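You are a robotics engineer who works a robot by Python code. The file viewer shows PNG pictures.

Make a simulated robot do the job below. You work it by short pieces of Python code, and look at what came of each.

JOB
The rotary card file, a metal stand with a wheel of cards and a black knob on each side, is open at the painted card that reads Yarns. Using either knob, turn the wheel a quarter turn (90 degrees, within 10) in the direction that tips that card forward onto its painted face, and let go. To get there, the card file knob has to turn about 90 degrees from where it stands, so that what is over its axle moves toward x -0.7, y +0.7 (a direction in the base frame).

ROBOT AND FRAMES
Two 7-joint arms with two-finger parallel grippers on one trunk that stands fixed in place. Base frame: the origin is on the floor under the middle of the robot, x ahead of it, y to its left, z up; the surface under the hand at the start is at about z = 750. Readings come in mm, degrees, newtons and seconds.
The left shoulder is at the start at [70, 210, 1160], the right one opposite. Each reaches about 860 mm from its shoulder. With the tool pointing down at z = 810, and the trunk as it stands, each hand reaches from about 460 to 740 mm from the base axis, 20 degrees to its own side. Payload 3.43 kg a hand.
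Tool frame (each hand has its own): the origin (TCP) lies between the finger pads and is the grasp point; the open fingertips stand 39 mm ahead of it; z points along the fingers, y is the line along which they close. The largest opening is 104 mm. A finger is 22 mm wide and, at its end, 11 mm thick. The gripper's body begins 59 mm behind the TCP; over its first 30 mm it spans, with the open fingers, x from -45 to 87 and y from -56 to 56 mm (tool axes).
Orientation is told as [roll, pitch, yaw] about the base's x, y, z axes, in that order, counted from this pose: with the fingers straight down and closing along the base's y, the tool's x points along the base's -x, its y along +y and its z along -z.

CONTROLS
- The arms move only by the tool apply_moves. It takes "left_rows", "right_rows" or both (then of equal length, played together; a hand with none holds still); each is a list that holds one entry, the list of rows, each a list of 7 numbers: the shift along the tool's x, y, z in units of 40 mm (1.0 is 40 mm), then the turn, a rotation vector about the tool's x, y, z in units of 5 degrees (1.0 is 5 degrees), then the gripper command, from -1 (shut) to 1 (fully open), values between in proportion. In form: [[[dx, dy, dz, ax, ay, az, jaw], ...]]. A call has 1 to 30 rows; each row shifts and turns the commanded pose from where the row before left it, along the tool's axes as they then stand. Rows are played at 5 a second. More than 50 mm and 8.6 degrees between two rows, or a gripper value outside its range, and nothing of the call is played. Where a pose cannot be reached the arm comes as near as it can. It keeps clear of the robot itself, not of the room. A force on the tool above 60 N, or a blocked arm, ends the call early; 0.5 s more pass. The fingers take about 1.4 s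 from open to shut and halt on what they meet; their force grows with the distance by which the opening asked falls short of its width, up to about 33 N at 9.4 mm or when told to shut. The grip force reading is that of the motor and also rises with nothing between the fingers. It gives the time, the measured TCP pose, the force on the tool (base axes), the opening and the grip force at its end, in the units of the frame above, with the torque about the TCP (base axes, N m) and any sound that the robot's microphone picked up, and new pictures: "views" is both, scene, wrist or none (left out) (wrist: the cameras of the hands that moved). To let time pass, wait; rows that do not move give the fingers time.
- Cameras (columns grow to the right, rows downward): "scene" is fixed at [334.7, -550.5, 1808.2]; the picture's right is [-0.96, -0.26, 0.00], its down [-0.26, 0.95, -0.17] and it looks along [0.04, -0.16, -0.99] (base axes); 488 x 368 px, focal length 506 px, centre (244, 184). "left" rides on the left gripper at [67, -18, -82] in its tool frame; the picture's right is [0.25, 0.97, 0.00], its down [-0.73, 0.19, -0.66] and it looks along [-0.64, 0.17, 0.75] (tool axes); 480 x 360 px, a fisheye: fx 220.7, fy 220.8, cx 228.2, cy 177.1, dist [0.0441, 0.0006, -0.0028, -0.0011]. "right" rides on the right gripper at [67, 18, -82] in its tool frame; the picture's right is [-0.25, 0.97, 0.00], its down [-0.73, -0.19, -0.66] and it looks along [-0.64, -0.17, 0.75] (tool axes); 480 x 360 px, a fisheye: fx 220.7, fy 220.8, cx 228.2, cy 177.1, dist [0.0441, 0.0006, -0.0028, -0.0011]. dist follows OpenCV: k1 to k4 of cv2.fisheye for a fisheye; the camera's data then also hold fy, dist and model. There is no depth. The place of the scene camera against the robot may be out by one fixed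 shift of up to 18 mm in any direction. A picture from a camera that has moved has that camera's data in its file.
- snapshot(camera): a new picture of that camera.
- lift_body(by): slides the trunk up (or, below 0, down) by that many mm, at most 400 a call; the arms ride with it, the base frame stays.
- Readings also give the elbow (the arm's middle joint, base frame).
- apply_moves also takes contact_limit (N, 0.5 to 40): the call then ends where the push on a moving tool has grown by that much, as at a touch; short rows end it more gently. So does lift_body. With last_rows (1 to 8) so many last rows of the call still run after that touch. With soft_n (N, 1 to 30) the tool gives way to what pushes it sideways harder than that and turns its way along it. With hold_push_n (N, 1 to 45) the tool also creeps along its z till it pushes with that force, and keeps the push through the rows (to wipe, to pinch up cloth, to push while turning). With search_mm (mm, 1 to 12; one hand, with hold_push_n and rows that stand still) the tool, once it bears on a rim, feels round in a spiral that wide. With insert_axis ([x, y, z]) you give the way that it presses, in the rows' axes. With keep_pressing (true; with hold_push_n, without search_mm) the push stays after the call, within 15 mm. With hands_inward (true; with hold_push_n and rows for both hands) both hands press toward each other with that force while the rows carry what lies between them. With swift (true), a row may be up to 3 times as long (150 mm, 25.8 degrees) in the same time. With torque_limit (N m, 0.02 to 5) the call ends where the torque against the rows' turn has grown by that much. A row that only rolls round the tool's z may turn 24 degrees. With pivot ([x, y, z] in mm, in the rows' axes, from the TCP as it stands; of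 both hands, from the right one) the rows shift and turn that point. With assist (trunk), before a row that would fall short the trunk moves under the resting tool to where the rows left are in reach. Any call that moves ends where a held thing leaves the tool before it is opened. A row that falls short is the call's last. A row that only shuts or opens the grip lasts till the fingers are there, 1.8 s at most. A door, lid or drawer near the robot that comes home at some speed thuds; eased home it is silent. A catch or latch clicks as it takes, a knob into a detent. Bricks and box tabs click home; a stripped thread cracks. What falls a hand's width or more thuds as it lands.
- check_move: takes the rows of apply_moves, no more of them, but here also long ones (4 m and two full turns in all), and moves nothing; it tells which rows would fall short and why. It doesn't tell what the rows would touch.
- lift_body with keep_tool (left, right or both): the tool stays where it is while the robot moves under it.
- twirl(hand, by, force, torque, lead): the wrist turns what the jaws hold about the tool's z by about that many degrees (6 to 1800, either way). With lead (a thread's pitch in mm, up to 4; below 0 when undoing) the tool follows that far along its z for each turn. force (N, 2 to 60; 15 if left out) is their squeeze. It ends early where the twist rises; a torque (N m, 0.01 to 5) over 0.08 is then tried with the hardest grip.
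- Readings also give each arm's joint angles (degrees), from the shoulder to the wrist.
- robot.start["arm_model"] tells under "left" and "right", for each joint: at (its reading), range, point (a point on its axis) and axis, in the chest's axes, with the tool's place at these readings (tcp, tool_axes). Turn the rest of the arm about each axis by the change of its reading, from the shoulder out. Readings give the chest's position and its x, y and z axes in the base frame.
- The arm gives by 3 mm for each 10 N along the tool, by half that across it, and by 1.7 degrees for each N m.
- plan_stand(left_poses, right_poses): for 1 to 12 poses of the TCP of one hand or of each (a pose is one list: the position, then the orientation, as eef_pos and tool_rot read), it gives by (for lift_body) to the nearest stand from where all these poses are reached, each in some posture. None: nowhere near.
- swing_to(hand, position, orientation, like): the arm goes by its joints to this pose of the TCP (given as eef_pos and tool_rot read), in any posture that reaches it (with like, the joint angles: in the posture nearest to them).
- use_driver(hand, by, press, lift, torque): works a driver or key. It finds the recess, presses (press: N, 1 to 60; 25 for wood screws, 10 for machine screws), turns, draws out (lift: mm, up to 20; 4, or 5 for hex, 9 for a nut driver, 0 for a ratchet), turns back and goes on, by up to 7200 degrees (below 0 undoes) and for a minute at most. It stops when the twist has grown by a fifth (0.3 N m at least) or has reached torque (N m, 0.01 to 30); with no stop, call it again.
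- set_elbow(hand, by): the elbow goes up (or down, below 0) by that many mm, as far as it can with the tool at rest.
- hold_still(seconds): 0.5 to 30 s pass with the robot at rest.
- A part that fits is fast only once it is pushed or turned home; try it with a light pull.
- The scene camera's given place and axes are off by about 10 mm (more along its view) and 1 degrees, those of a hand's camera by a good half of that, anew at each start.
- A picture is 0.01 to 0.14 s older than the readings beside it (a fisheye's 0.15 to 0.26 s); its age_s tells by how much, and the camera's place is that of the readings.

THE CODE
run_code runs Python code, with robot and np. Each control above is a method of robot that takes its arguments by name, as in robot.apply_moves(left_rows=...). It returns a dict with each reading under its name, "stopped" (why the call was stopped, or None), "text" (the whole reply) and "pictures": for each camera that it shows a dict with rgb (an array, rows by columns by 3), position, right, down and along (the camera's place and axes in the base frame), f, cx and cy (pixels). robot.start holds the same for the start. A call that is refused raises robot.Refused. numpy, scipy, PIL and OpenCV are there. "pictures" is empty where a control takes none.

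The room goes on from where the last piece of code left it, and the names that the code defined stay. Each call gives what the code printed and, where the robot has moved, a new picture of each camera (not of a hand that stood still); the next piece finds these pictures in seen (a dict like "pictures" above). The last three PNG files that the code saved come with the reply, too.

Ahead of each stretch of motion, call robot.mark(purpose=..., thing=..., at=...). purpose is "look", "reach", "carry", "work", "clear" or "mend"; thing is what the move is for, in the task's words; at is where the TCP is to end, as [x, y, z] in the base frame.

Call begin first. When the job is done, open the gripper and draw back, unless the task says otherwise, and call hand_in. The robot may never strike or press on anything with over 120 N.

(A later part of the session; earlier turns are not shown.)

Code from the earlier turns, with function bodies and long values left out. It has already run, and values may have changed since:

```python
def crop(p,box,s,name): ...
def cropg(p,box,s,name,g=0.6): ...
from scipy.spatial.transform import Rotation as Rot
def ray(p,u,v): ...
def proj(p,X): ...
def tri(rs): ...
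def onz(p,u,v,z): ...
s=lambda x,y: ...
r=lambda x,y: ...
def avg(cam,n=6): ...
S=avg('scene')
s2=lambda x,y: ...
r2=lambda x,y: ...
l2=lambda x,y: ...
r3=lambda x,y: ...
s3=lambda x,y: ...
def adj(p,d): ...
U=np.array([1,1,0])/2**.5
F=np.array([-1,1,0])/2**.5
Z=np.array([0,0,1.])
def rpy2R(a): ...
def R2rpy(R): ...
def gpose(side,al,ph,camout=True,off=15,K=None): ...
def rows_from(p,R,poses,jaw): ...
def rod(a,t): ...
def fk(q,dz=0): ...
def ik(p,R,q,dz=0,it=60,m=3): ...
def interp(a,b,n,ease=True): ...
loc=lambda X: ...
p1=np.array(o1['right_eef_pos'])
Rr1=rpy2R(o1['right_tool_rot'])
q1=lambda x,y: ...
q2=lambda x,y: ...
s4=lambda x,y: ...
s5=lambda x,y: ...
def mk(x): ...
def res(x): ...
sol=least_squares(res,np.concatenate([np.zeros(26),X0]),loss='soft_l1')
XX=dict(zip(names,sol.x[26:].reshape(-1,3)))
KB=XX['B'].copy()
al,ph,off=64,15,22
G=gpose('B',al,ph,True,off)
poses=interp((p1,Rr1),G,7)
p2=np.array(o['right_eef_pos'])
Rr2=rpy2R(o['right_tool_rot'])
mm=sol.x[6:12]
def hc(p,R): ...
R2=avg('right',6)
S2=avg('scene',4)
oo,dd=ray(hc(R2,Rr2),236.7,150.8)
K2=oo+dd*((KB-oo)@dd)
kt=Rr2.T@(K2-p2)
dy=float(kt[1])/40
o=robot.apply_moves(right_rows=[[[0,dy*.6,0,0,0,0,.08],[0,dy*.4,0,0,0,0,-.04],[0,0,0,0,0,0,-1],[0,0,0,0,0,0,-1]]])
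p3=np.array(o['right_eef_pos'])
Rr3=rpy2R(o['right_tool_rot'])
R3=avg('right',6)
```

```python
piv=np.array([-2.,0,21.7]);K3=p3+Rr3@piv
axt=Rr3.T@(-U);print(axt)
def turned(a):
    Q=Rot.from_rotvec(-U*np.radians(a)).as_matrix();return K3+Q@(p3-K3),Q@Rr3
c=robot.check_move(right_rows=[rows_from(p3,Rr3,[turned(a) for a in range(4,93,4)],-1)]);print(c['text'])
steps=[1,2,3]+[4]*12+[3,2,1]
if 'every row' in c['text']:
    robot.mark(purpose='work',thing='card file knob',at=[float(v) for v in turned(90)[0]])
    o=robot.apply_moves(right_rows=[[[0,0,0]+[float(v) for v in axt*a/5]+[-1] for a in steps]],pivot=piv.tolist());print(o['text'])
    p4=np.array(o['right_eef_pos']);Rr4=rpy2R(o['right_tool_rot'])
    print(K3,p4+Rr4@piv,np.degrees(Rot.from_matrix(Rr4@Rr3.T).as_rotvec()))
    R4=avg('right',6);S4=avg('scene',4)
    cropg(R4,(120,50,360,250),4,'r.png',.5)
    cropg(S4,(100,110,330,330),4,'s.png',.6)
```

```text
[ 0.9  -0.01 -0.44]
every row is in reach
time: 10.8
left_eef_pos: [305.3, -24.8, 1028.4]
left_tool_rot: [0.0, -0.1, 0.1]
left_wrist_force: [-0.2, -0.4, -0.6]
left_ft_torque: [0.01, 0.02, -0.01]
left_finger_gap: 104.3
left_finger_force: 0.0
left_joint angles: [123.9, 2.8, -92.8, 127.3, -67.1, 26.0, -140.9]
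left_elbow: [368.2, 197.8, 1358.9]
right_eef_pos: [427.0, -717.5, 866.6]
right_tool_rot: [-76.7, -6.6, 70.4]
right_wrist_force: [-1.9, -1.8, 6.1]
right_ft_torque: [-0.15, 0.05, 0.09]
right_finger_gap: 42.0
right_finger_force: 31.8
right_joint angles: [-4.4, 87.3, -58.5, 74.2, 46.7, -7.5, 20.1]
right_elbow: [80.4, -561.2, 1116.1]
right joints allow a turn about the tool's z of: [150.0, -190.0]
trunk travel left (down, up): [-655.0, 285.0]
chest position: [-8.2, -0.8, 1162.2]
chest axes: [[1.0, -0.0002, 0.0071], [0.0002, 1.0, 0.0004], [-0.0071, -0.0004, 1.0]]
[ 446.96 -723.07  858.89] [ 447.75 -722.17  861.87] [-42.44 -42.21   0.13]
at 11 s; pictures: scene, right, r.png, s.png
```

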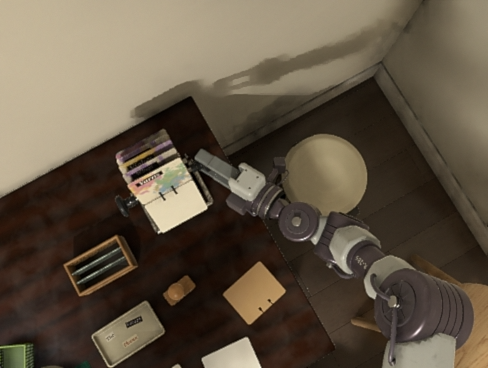

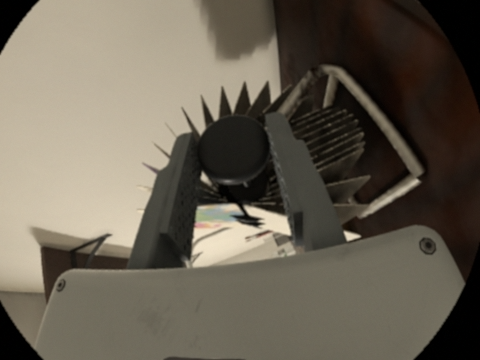

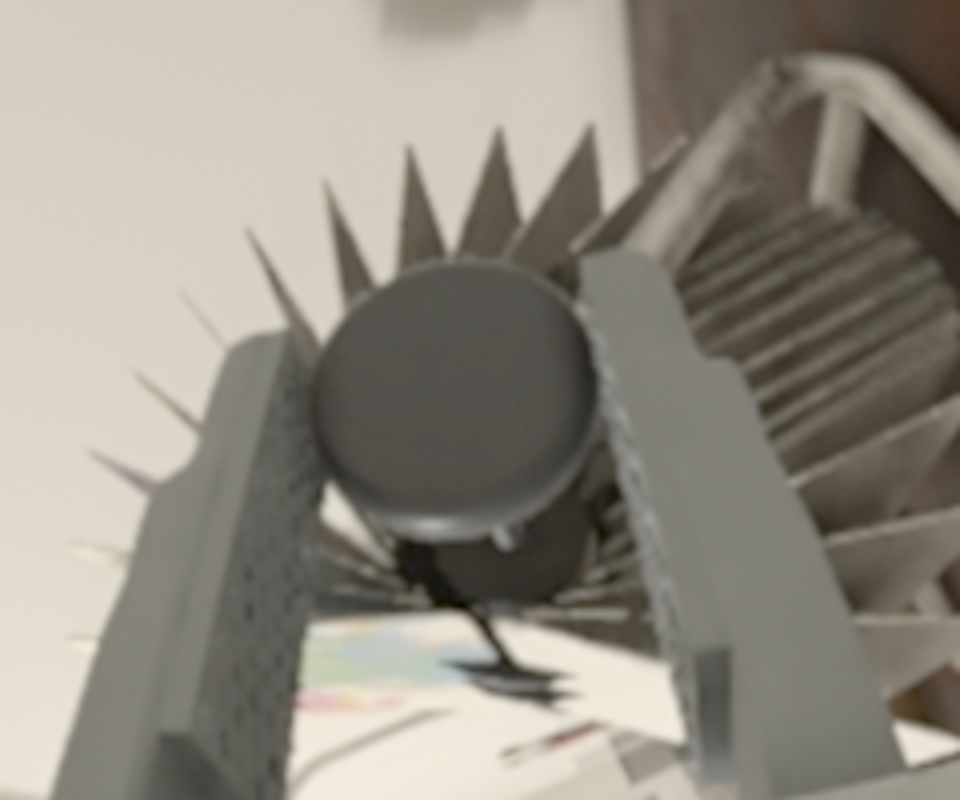

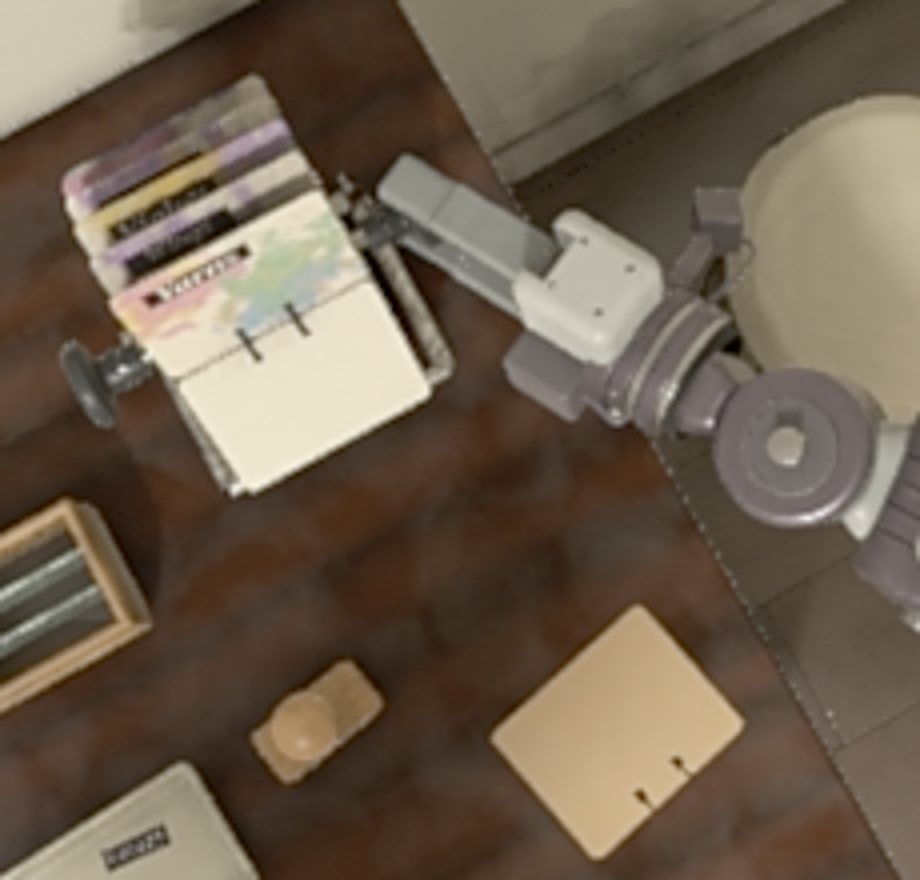

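```python
steps=[1,2,3,4,4,4,4,3,2.5,1.6,1]
robot.mark(purpose='work',thing='card file knob',at=[float(v) for v in turned(90)[0]])
o=robot.apply_moves(right_rows=[[[0,0,0]+[float(v) for v in axt*a/5]+[-1] for a in steps]],pivot=piv.tolist());print(o['text'])
p5=np.array(o['right_eef_pos']);Rr5=rpy2R(o['right_tool_rot'])
print(K3,p5+Rr5@piv,np.degrees(Rot.from_matrix(Rr5@Rr3.T).as_rotvec()))
R5=avg('right',6);S5=avg('scene',4)
cropg(R5,(150,80,330,240),6,'r.png',.5)
cropg(S5,(100,110,330,330),4,'s.png',.6)
```

```text
time: 13.7
left_eef_pos: [305.4, -24.6, 1028.4]
left_tool_rot: [0.0, -0.1, 0.0]
left_wrist_force: [0.4, 0.0, 0.7]
left_ft_torque: [0.0, 0.01, 0.0]
left_finger_gap: 104.3
left_finger_force: 0.1
left_joint angles: [123.9, 2.8, -92.8, 127.3, -67.1, 26.0, -141.0]
left_elbow: [368.3, 197.9, 1358.8]
right_eef_pos: [428.4, -717.9, 856.9]
right_tool_rot: [-104.1, 6.8, 70.0]
right_wrist_force: [-4.1, -2.1, 5.3]
right_ft_torque: [-0.24, 0.14, -0.1]
right_finger_gap: 42.0
right_finger_force: 32.1
right_joint angles: [5.2, 58.3, -53.3, 35.7, 70.0, 9.5, 7.4]
right_elbow: [105.9, -497.4, 955.7]
right joints allow a turn about the tool's z of: [310.0, -200.0]
trunk travel left (down, up): [-655.0, 285.0]
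chest position: [-8.1, -0.6, 1162.2]
chest axes: [[1.0, -0.0002, 0.007], [0.0001, 1.0, 0.0002], [-0.007, -0.0002, 1.0]]
[ 446.96 -723.07  858.89] [ 449.07 -722.64  861.91] [-64.26 -63.44  -0.13]
at 14 s; pictures: scene, right, r.png, s.png
```

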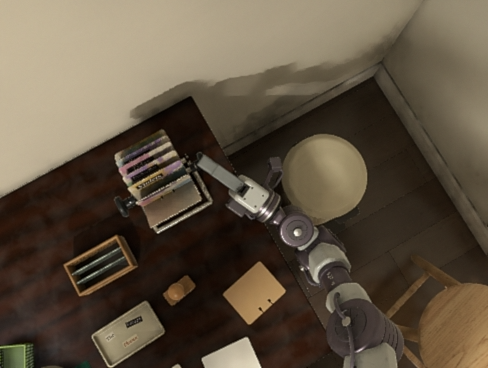

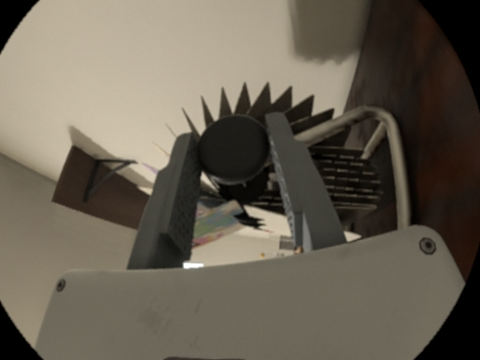

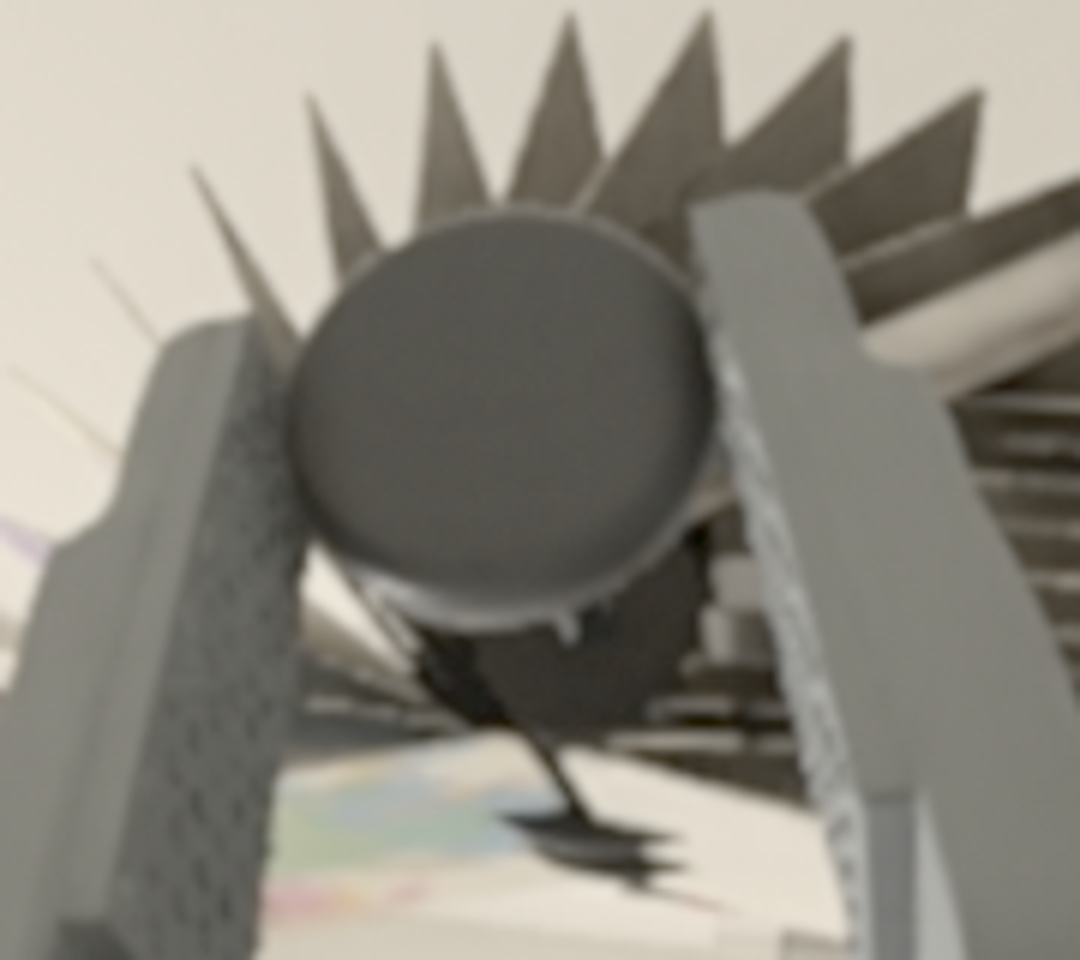

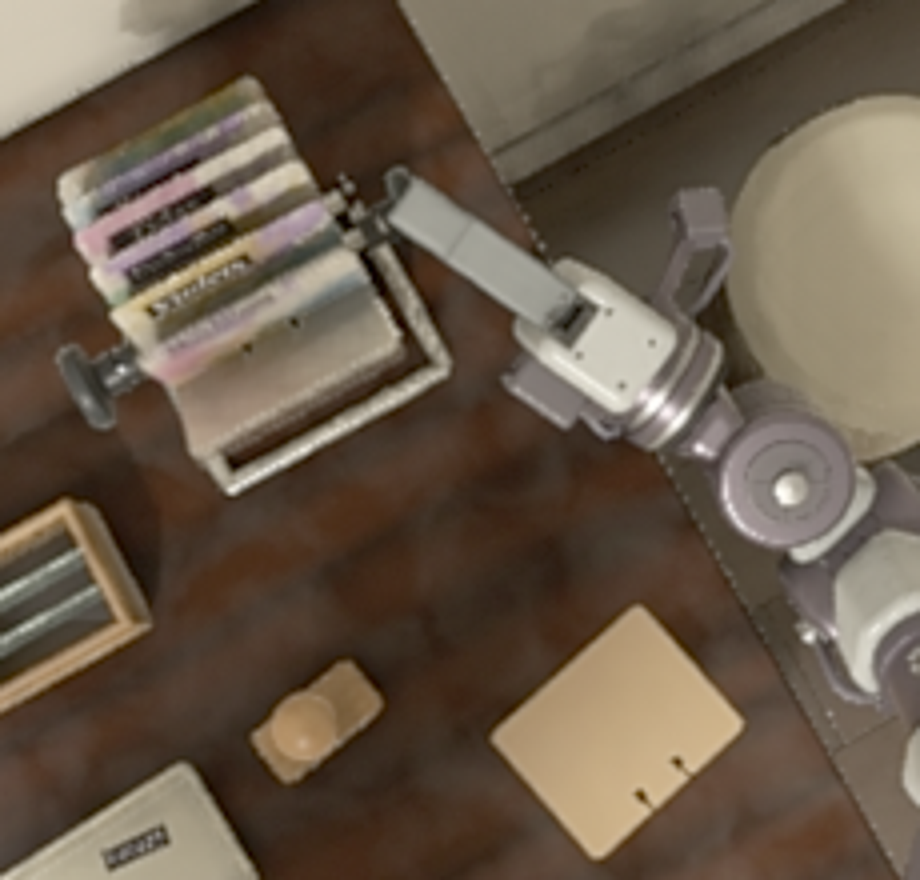

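```python
poses=[(p5,Rr5)]*3;jaws=[-.1,.15,.25]
for du,df,dz,da in [(3,2,0,0),(11,7,0,1),(23,15,0,3),(36,26,3,6),(48,38,12,10),(57,50,26,14),(63,60,42,18),(66,67,54,21),(67,70,60,22)]:
    poses.append((p5-U*du+F*df+Z*dz,Rot.from_rotvec(U*np.radians(da)).as_matrix()@Rr5));jaws.append(min(1,jaws[-1]+.09))
rows=rows_from(p5,Rr5,poses,jaws)
c=robot.check_move(right_rows=[rows]);print(c['text'])
if 'every row' in c['text']:
    robot.mark(purpose='clear',thing='card file knob',at=[float(v) for v in poses[-1][0]])
    o=robot.apply_moves(right_rows=[[[0,0,0,0,0,0,.25]]+rows[3:]]);print(o['text'])
    p6=np.array(o['right_eef_pos']);Rr6=rpy2R(o['right_tool_rot'])
    R6=avg('right',6);S6=avg('scene',4)
    cropg(S6,(100,110,330,330),4,'s.png',.6)
    a=np.concatenate([x['rgb'][115:245,100:230] for x in (S,S5,S6)],1)
    cropg({'rgb':a},(0,0,390,130),4,'l.png',.6)
```

```text
every row is in reach
time: 20.4
left_eef_pos: [305.8, -25.3, 1028.3]
left_tool_rot: [0.0, -0.1, 0.0]
left_wrist_force: [-0.6, 0.1, 0.9]
left_ft_torque: [0.01, -0.03, -0.02]
left_finger_gap: 104.3
left_finger_force: 0.1
left_joint angles: [123.9, 2.8, -92.8, 127.3, -67.1, 26.0, -140.9]
left_elbow: [364.4, 195.2, 1357.4]
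right_eef_pos: [327.1, -718.4, 914.9]
right_tool_rot: [-84.1, -3.1, 71.0]
right_wrist_force: [-0.9, -0.3, -0.2]
right_ft_torque: [0.01, 0.02, 0.01]
right_finger_gap: 102.1
right_finger_force: 0.0
right_joint angles: [-32.3, 95.0, -62.0, 79.0, 82.1, -19.5, 21.4]
right_elbow: [85.8, -567.3, 1154.3]
right joints allow a turn about the tool's z of: [150.0, -190.0]
trunk travel left (down, up): [-655.0, 285.0]
chest position: [-6.7, -0.1, 1162.9]
chest axes: [[1.0, 0.0, 0.0064], [0.0, 1.0, 0.001], [-0.0064, -0.001, 1.0]]
at 20 s; pictures: scene, right, s.png, l.png
```

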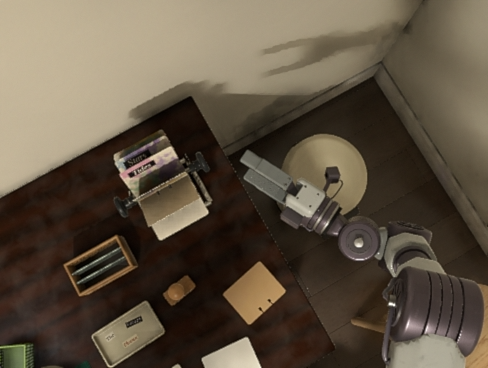

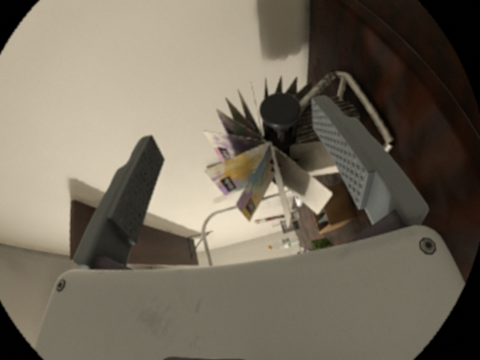

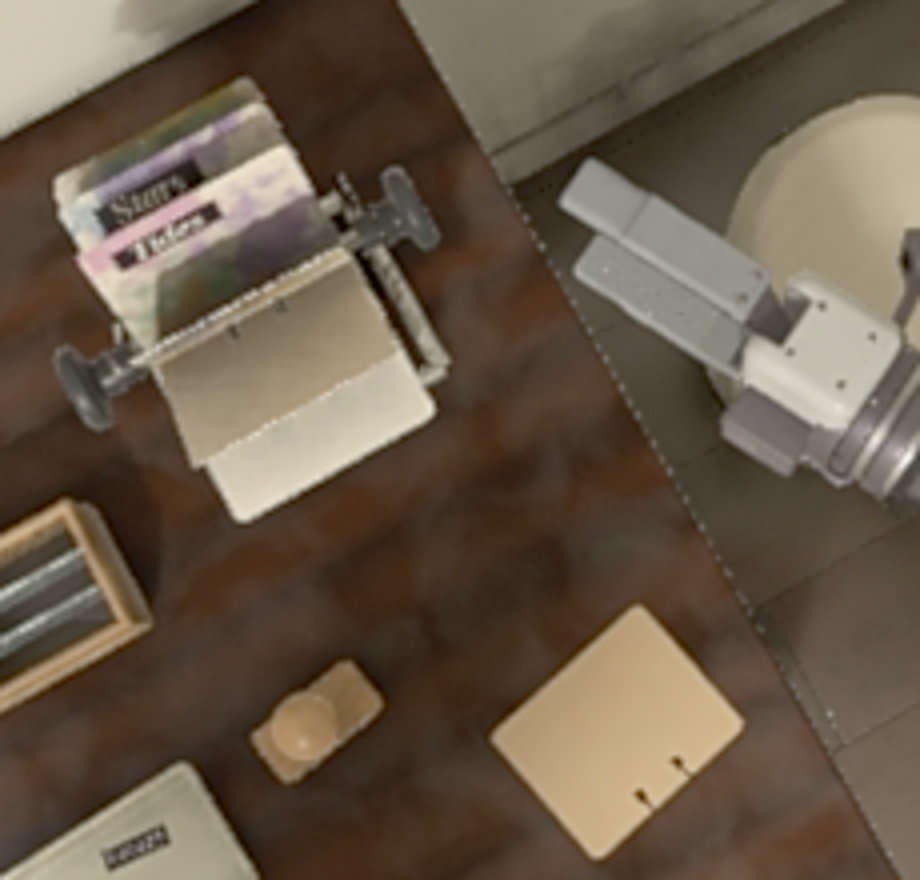

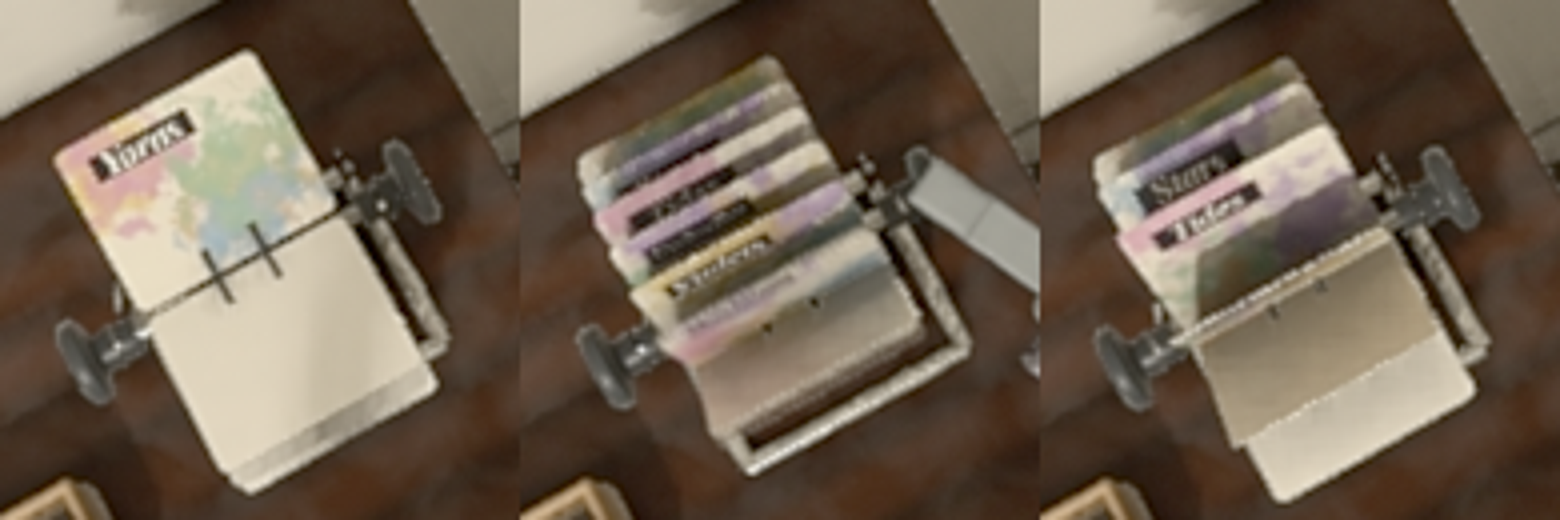

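```python
o=robot.hold_still(seconds=5);print(o['text'][:12],o.get('sound'))
S7=avg('scene',4);R7=avg('right',4)
a=np.concatenate([x['rgb'][115:245,100:230] for x in (S5,S6,S7)],1)
cropg({'rgb':a},(0,0,390,130),4,'l.png',.6)
a=np.concatenate([x['rgb'][55:235,190:400] for x in (R6,R7)],1)
cropg({'rgb':a},(0,0,420,180),4,'r.png',.55)
```

```text
time: 25.4
l None
at 25 s; pictures: scene, l.png, r.png
```

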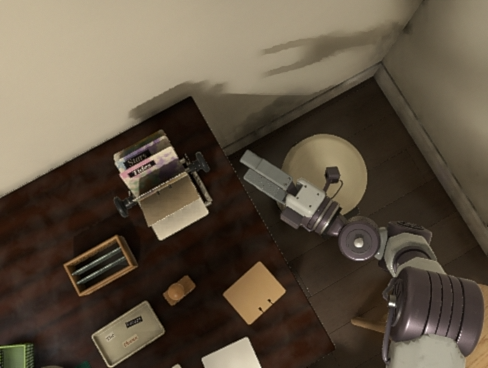

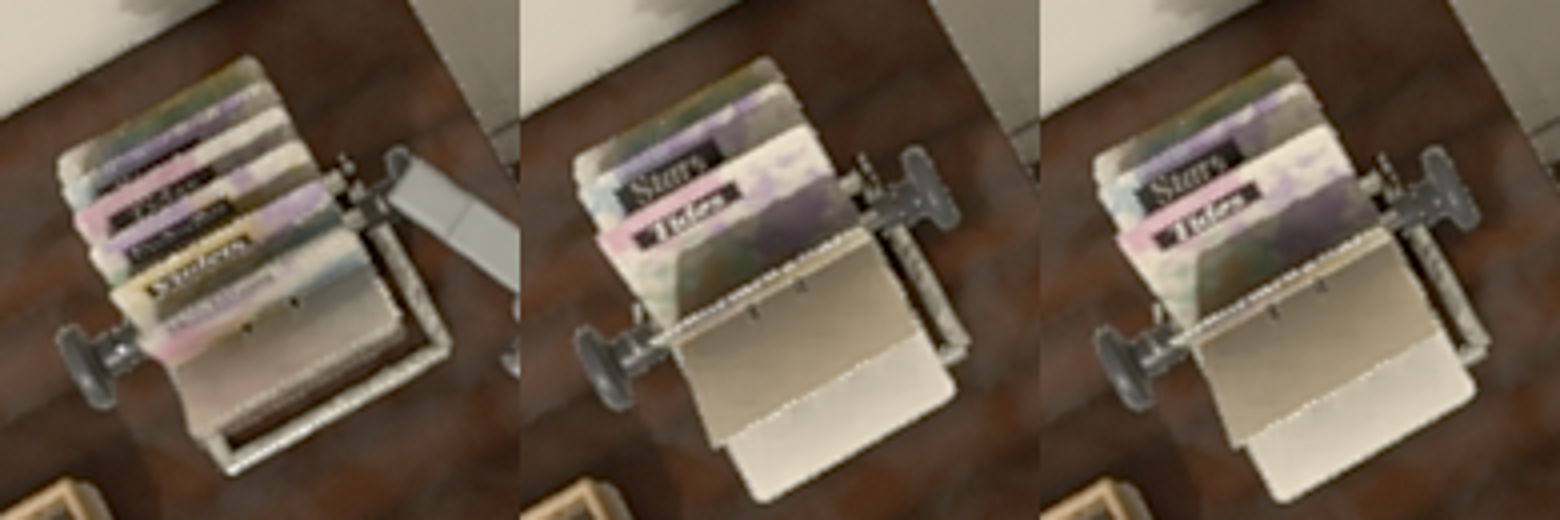

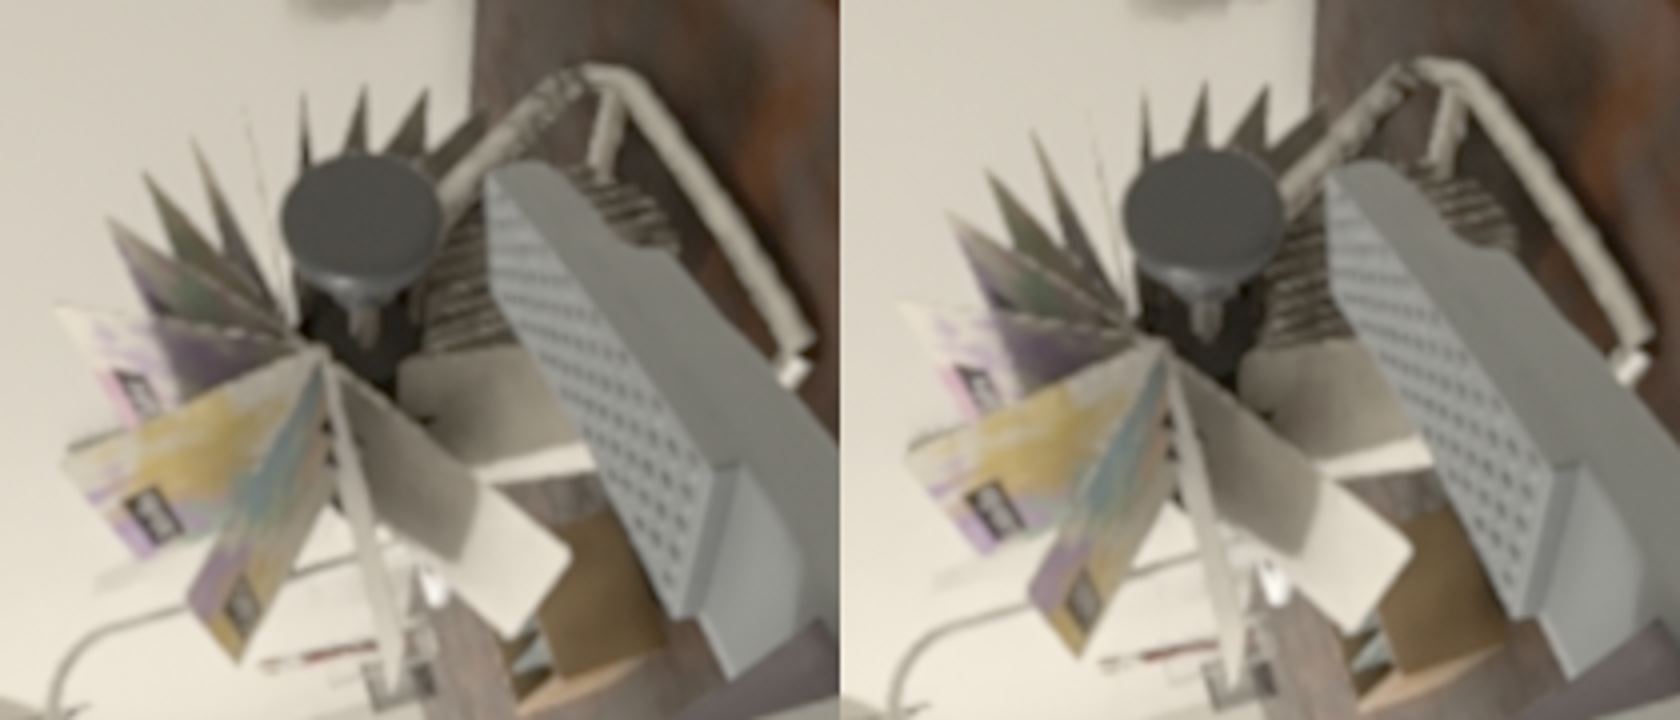

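Request:
hand_in()

```text
Handed in.
```

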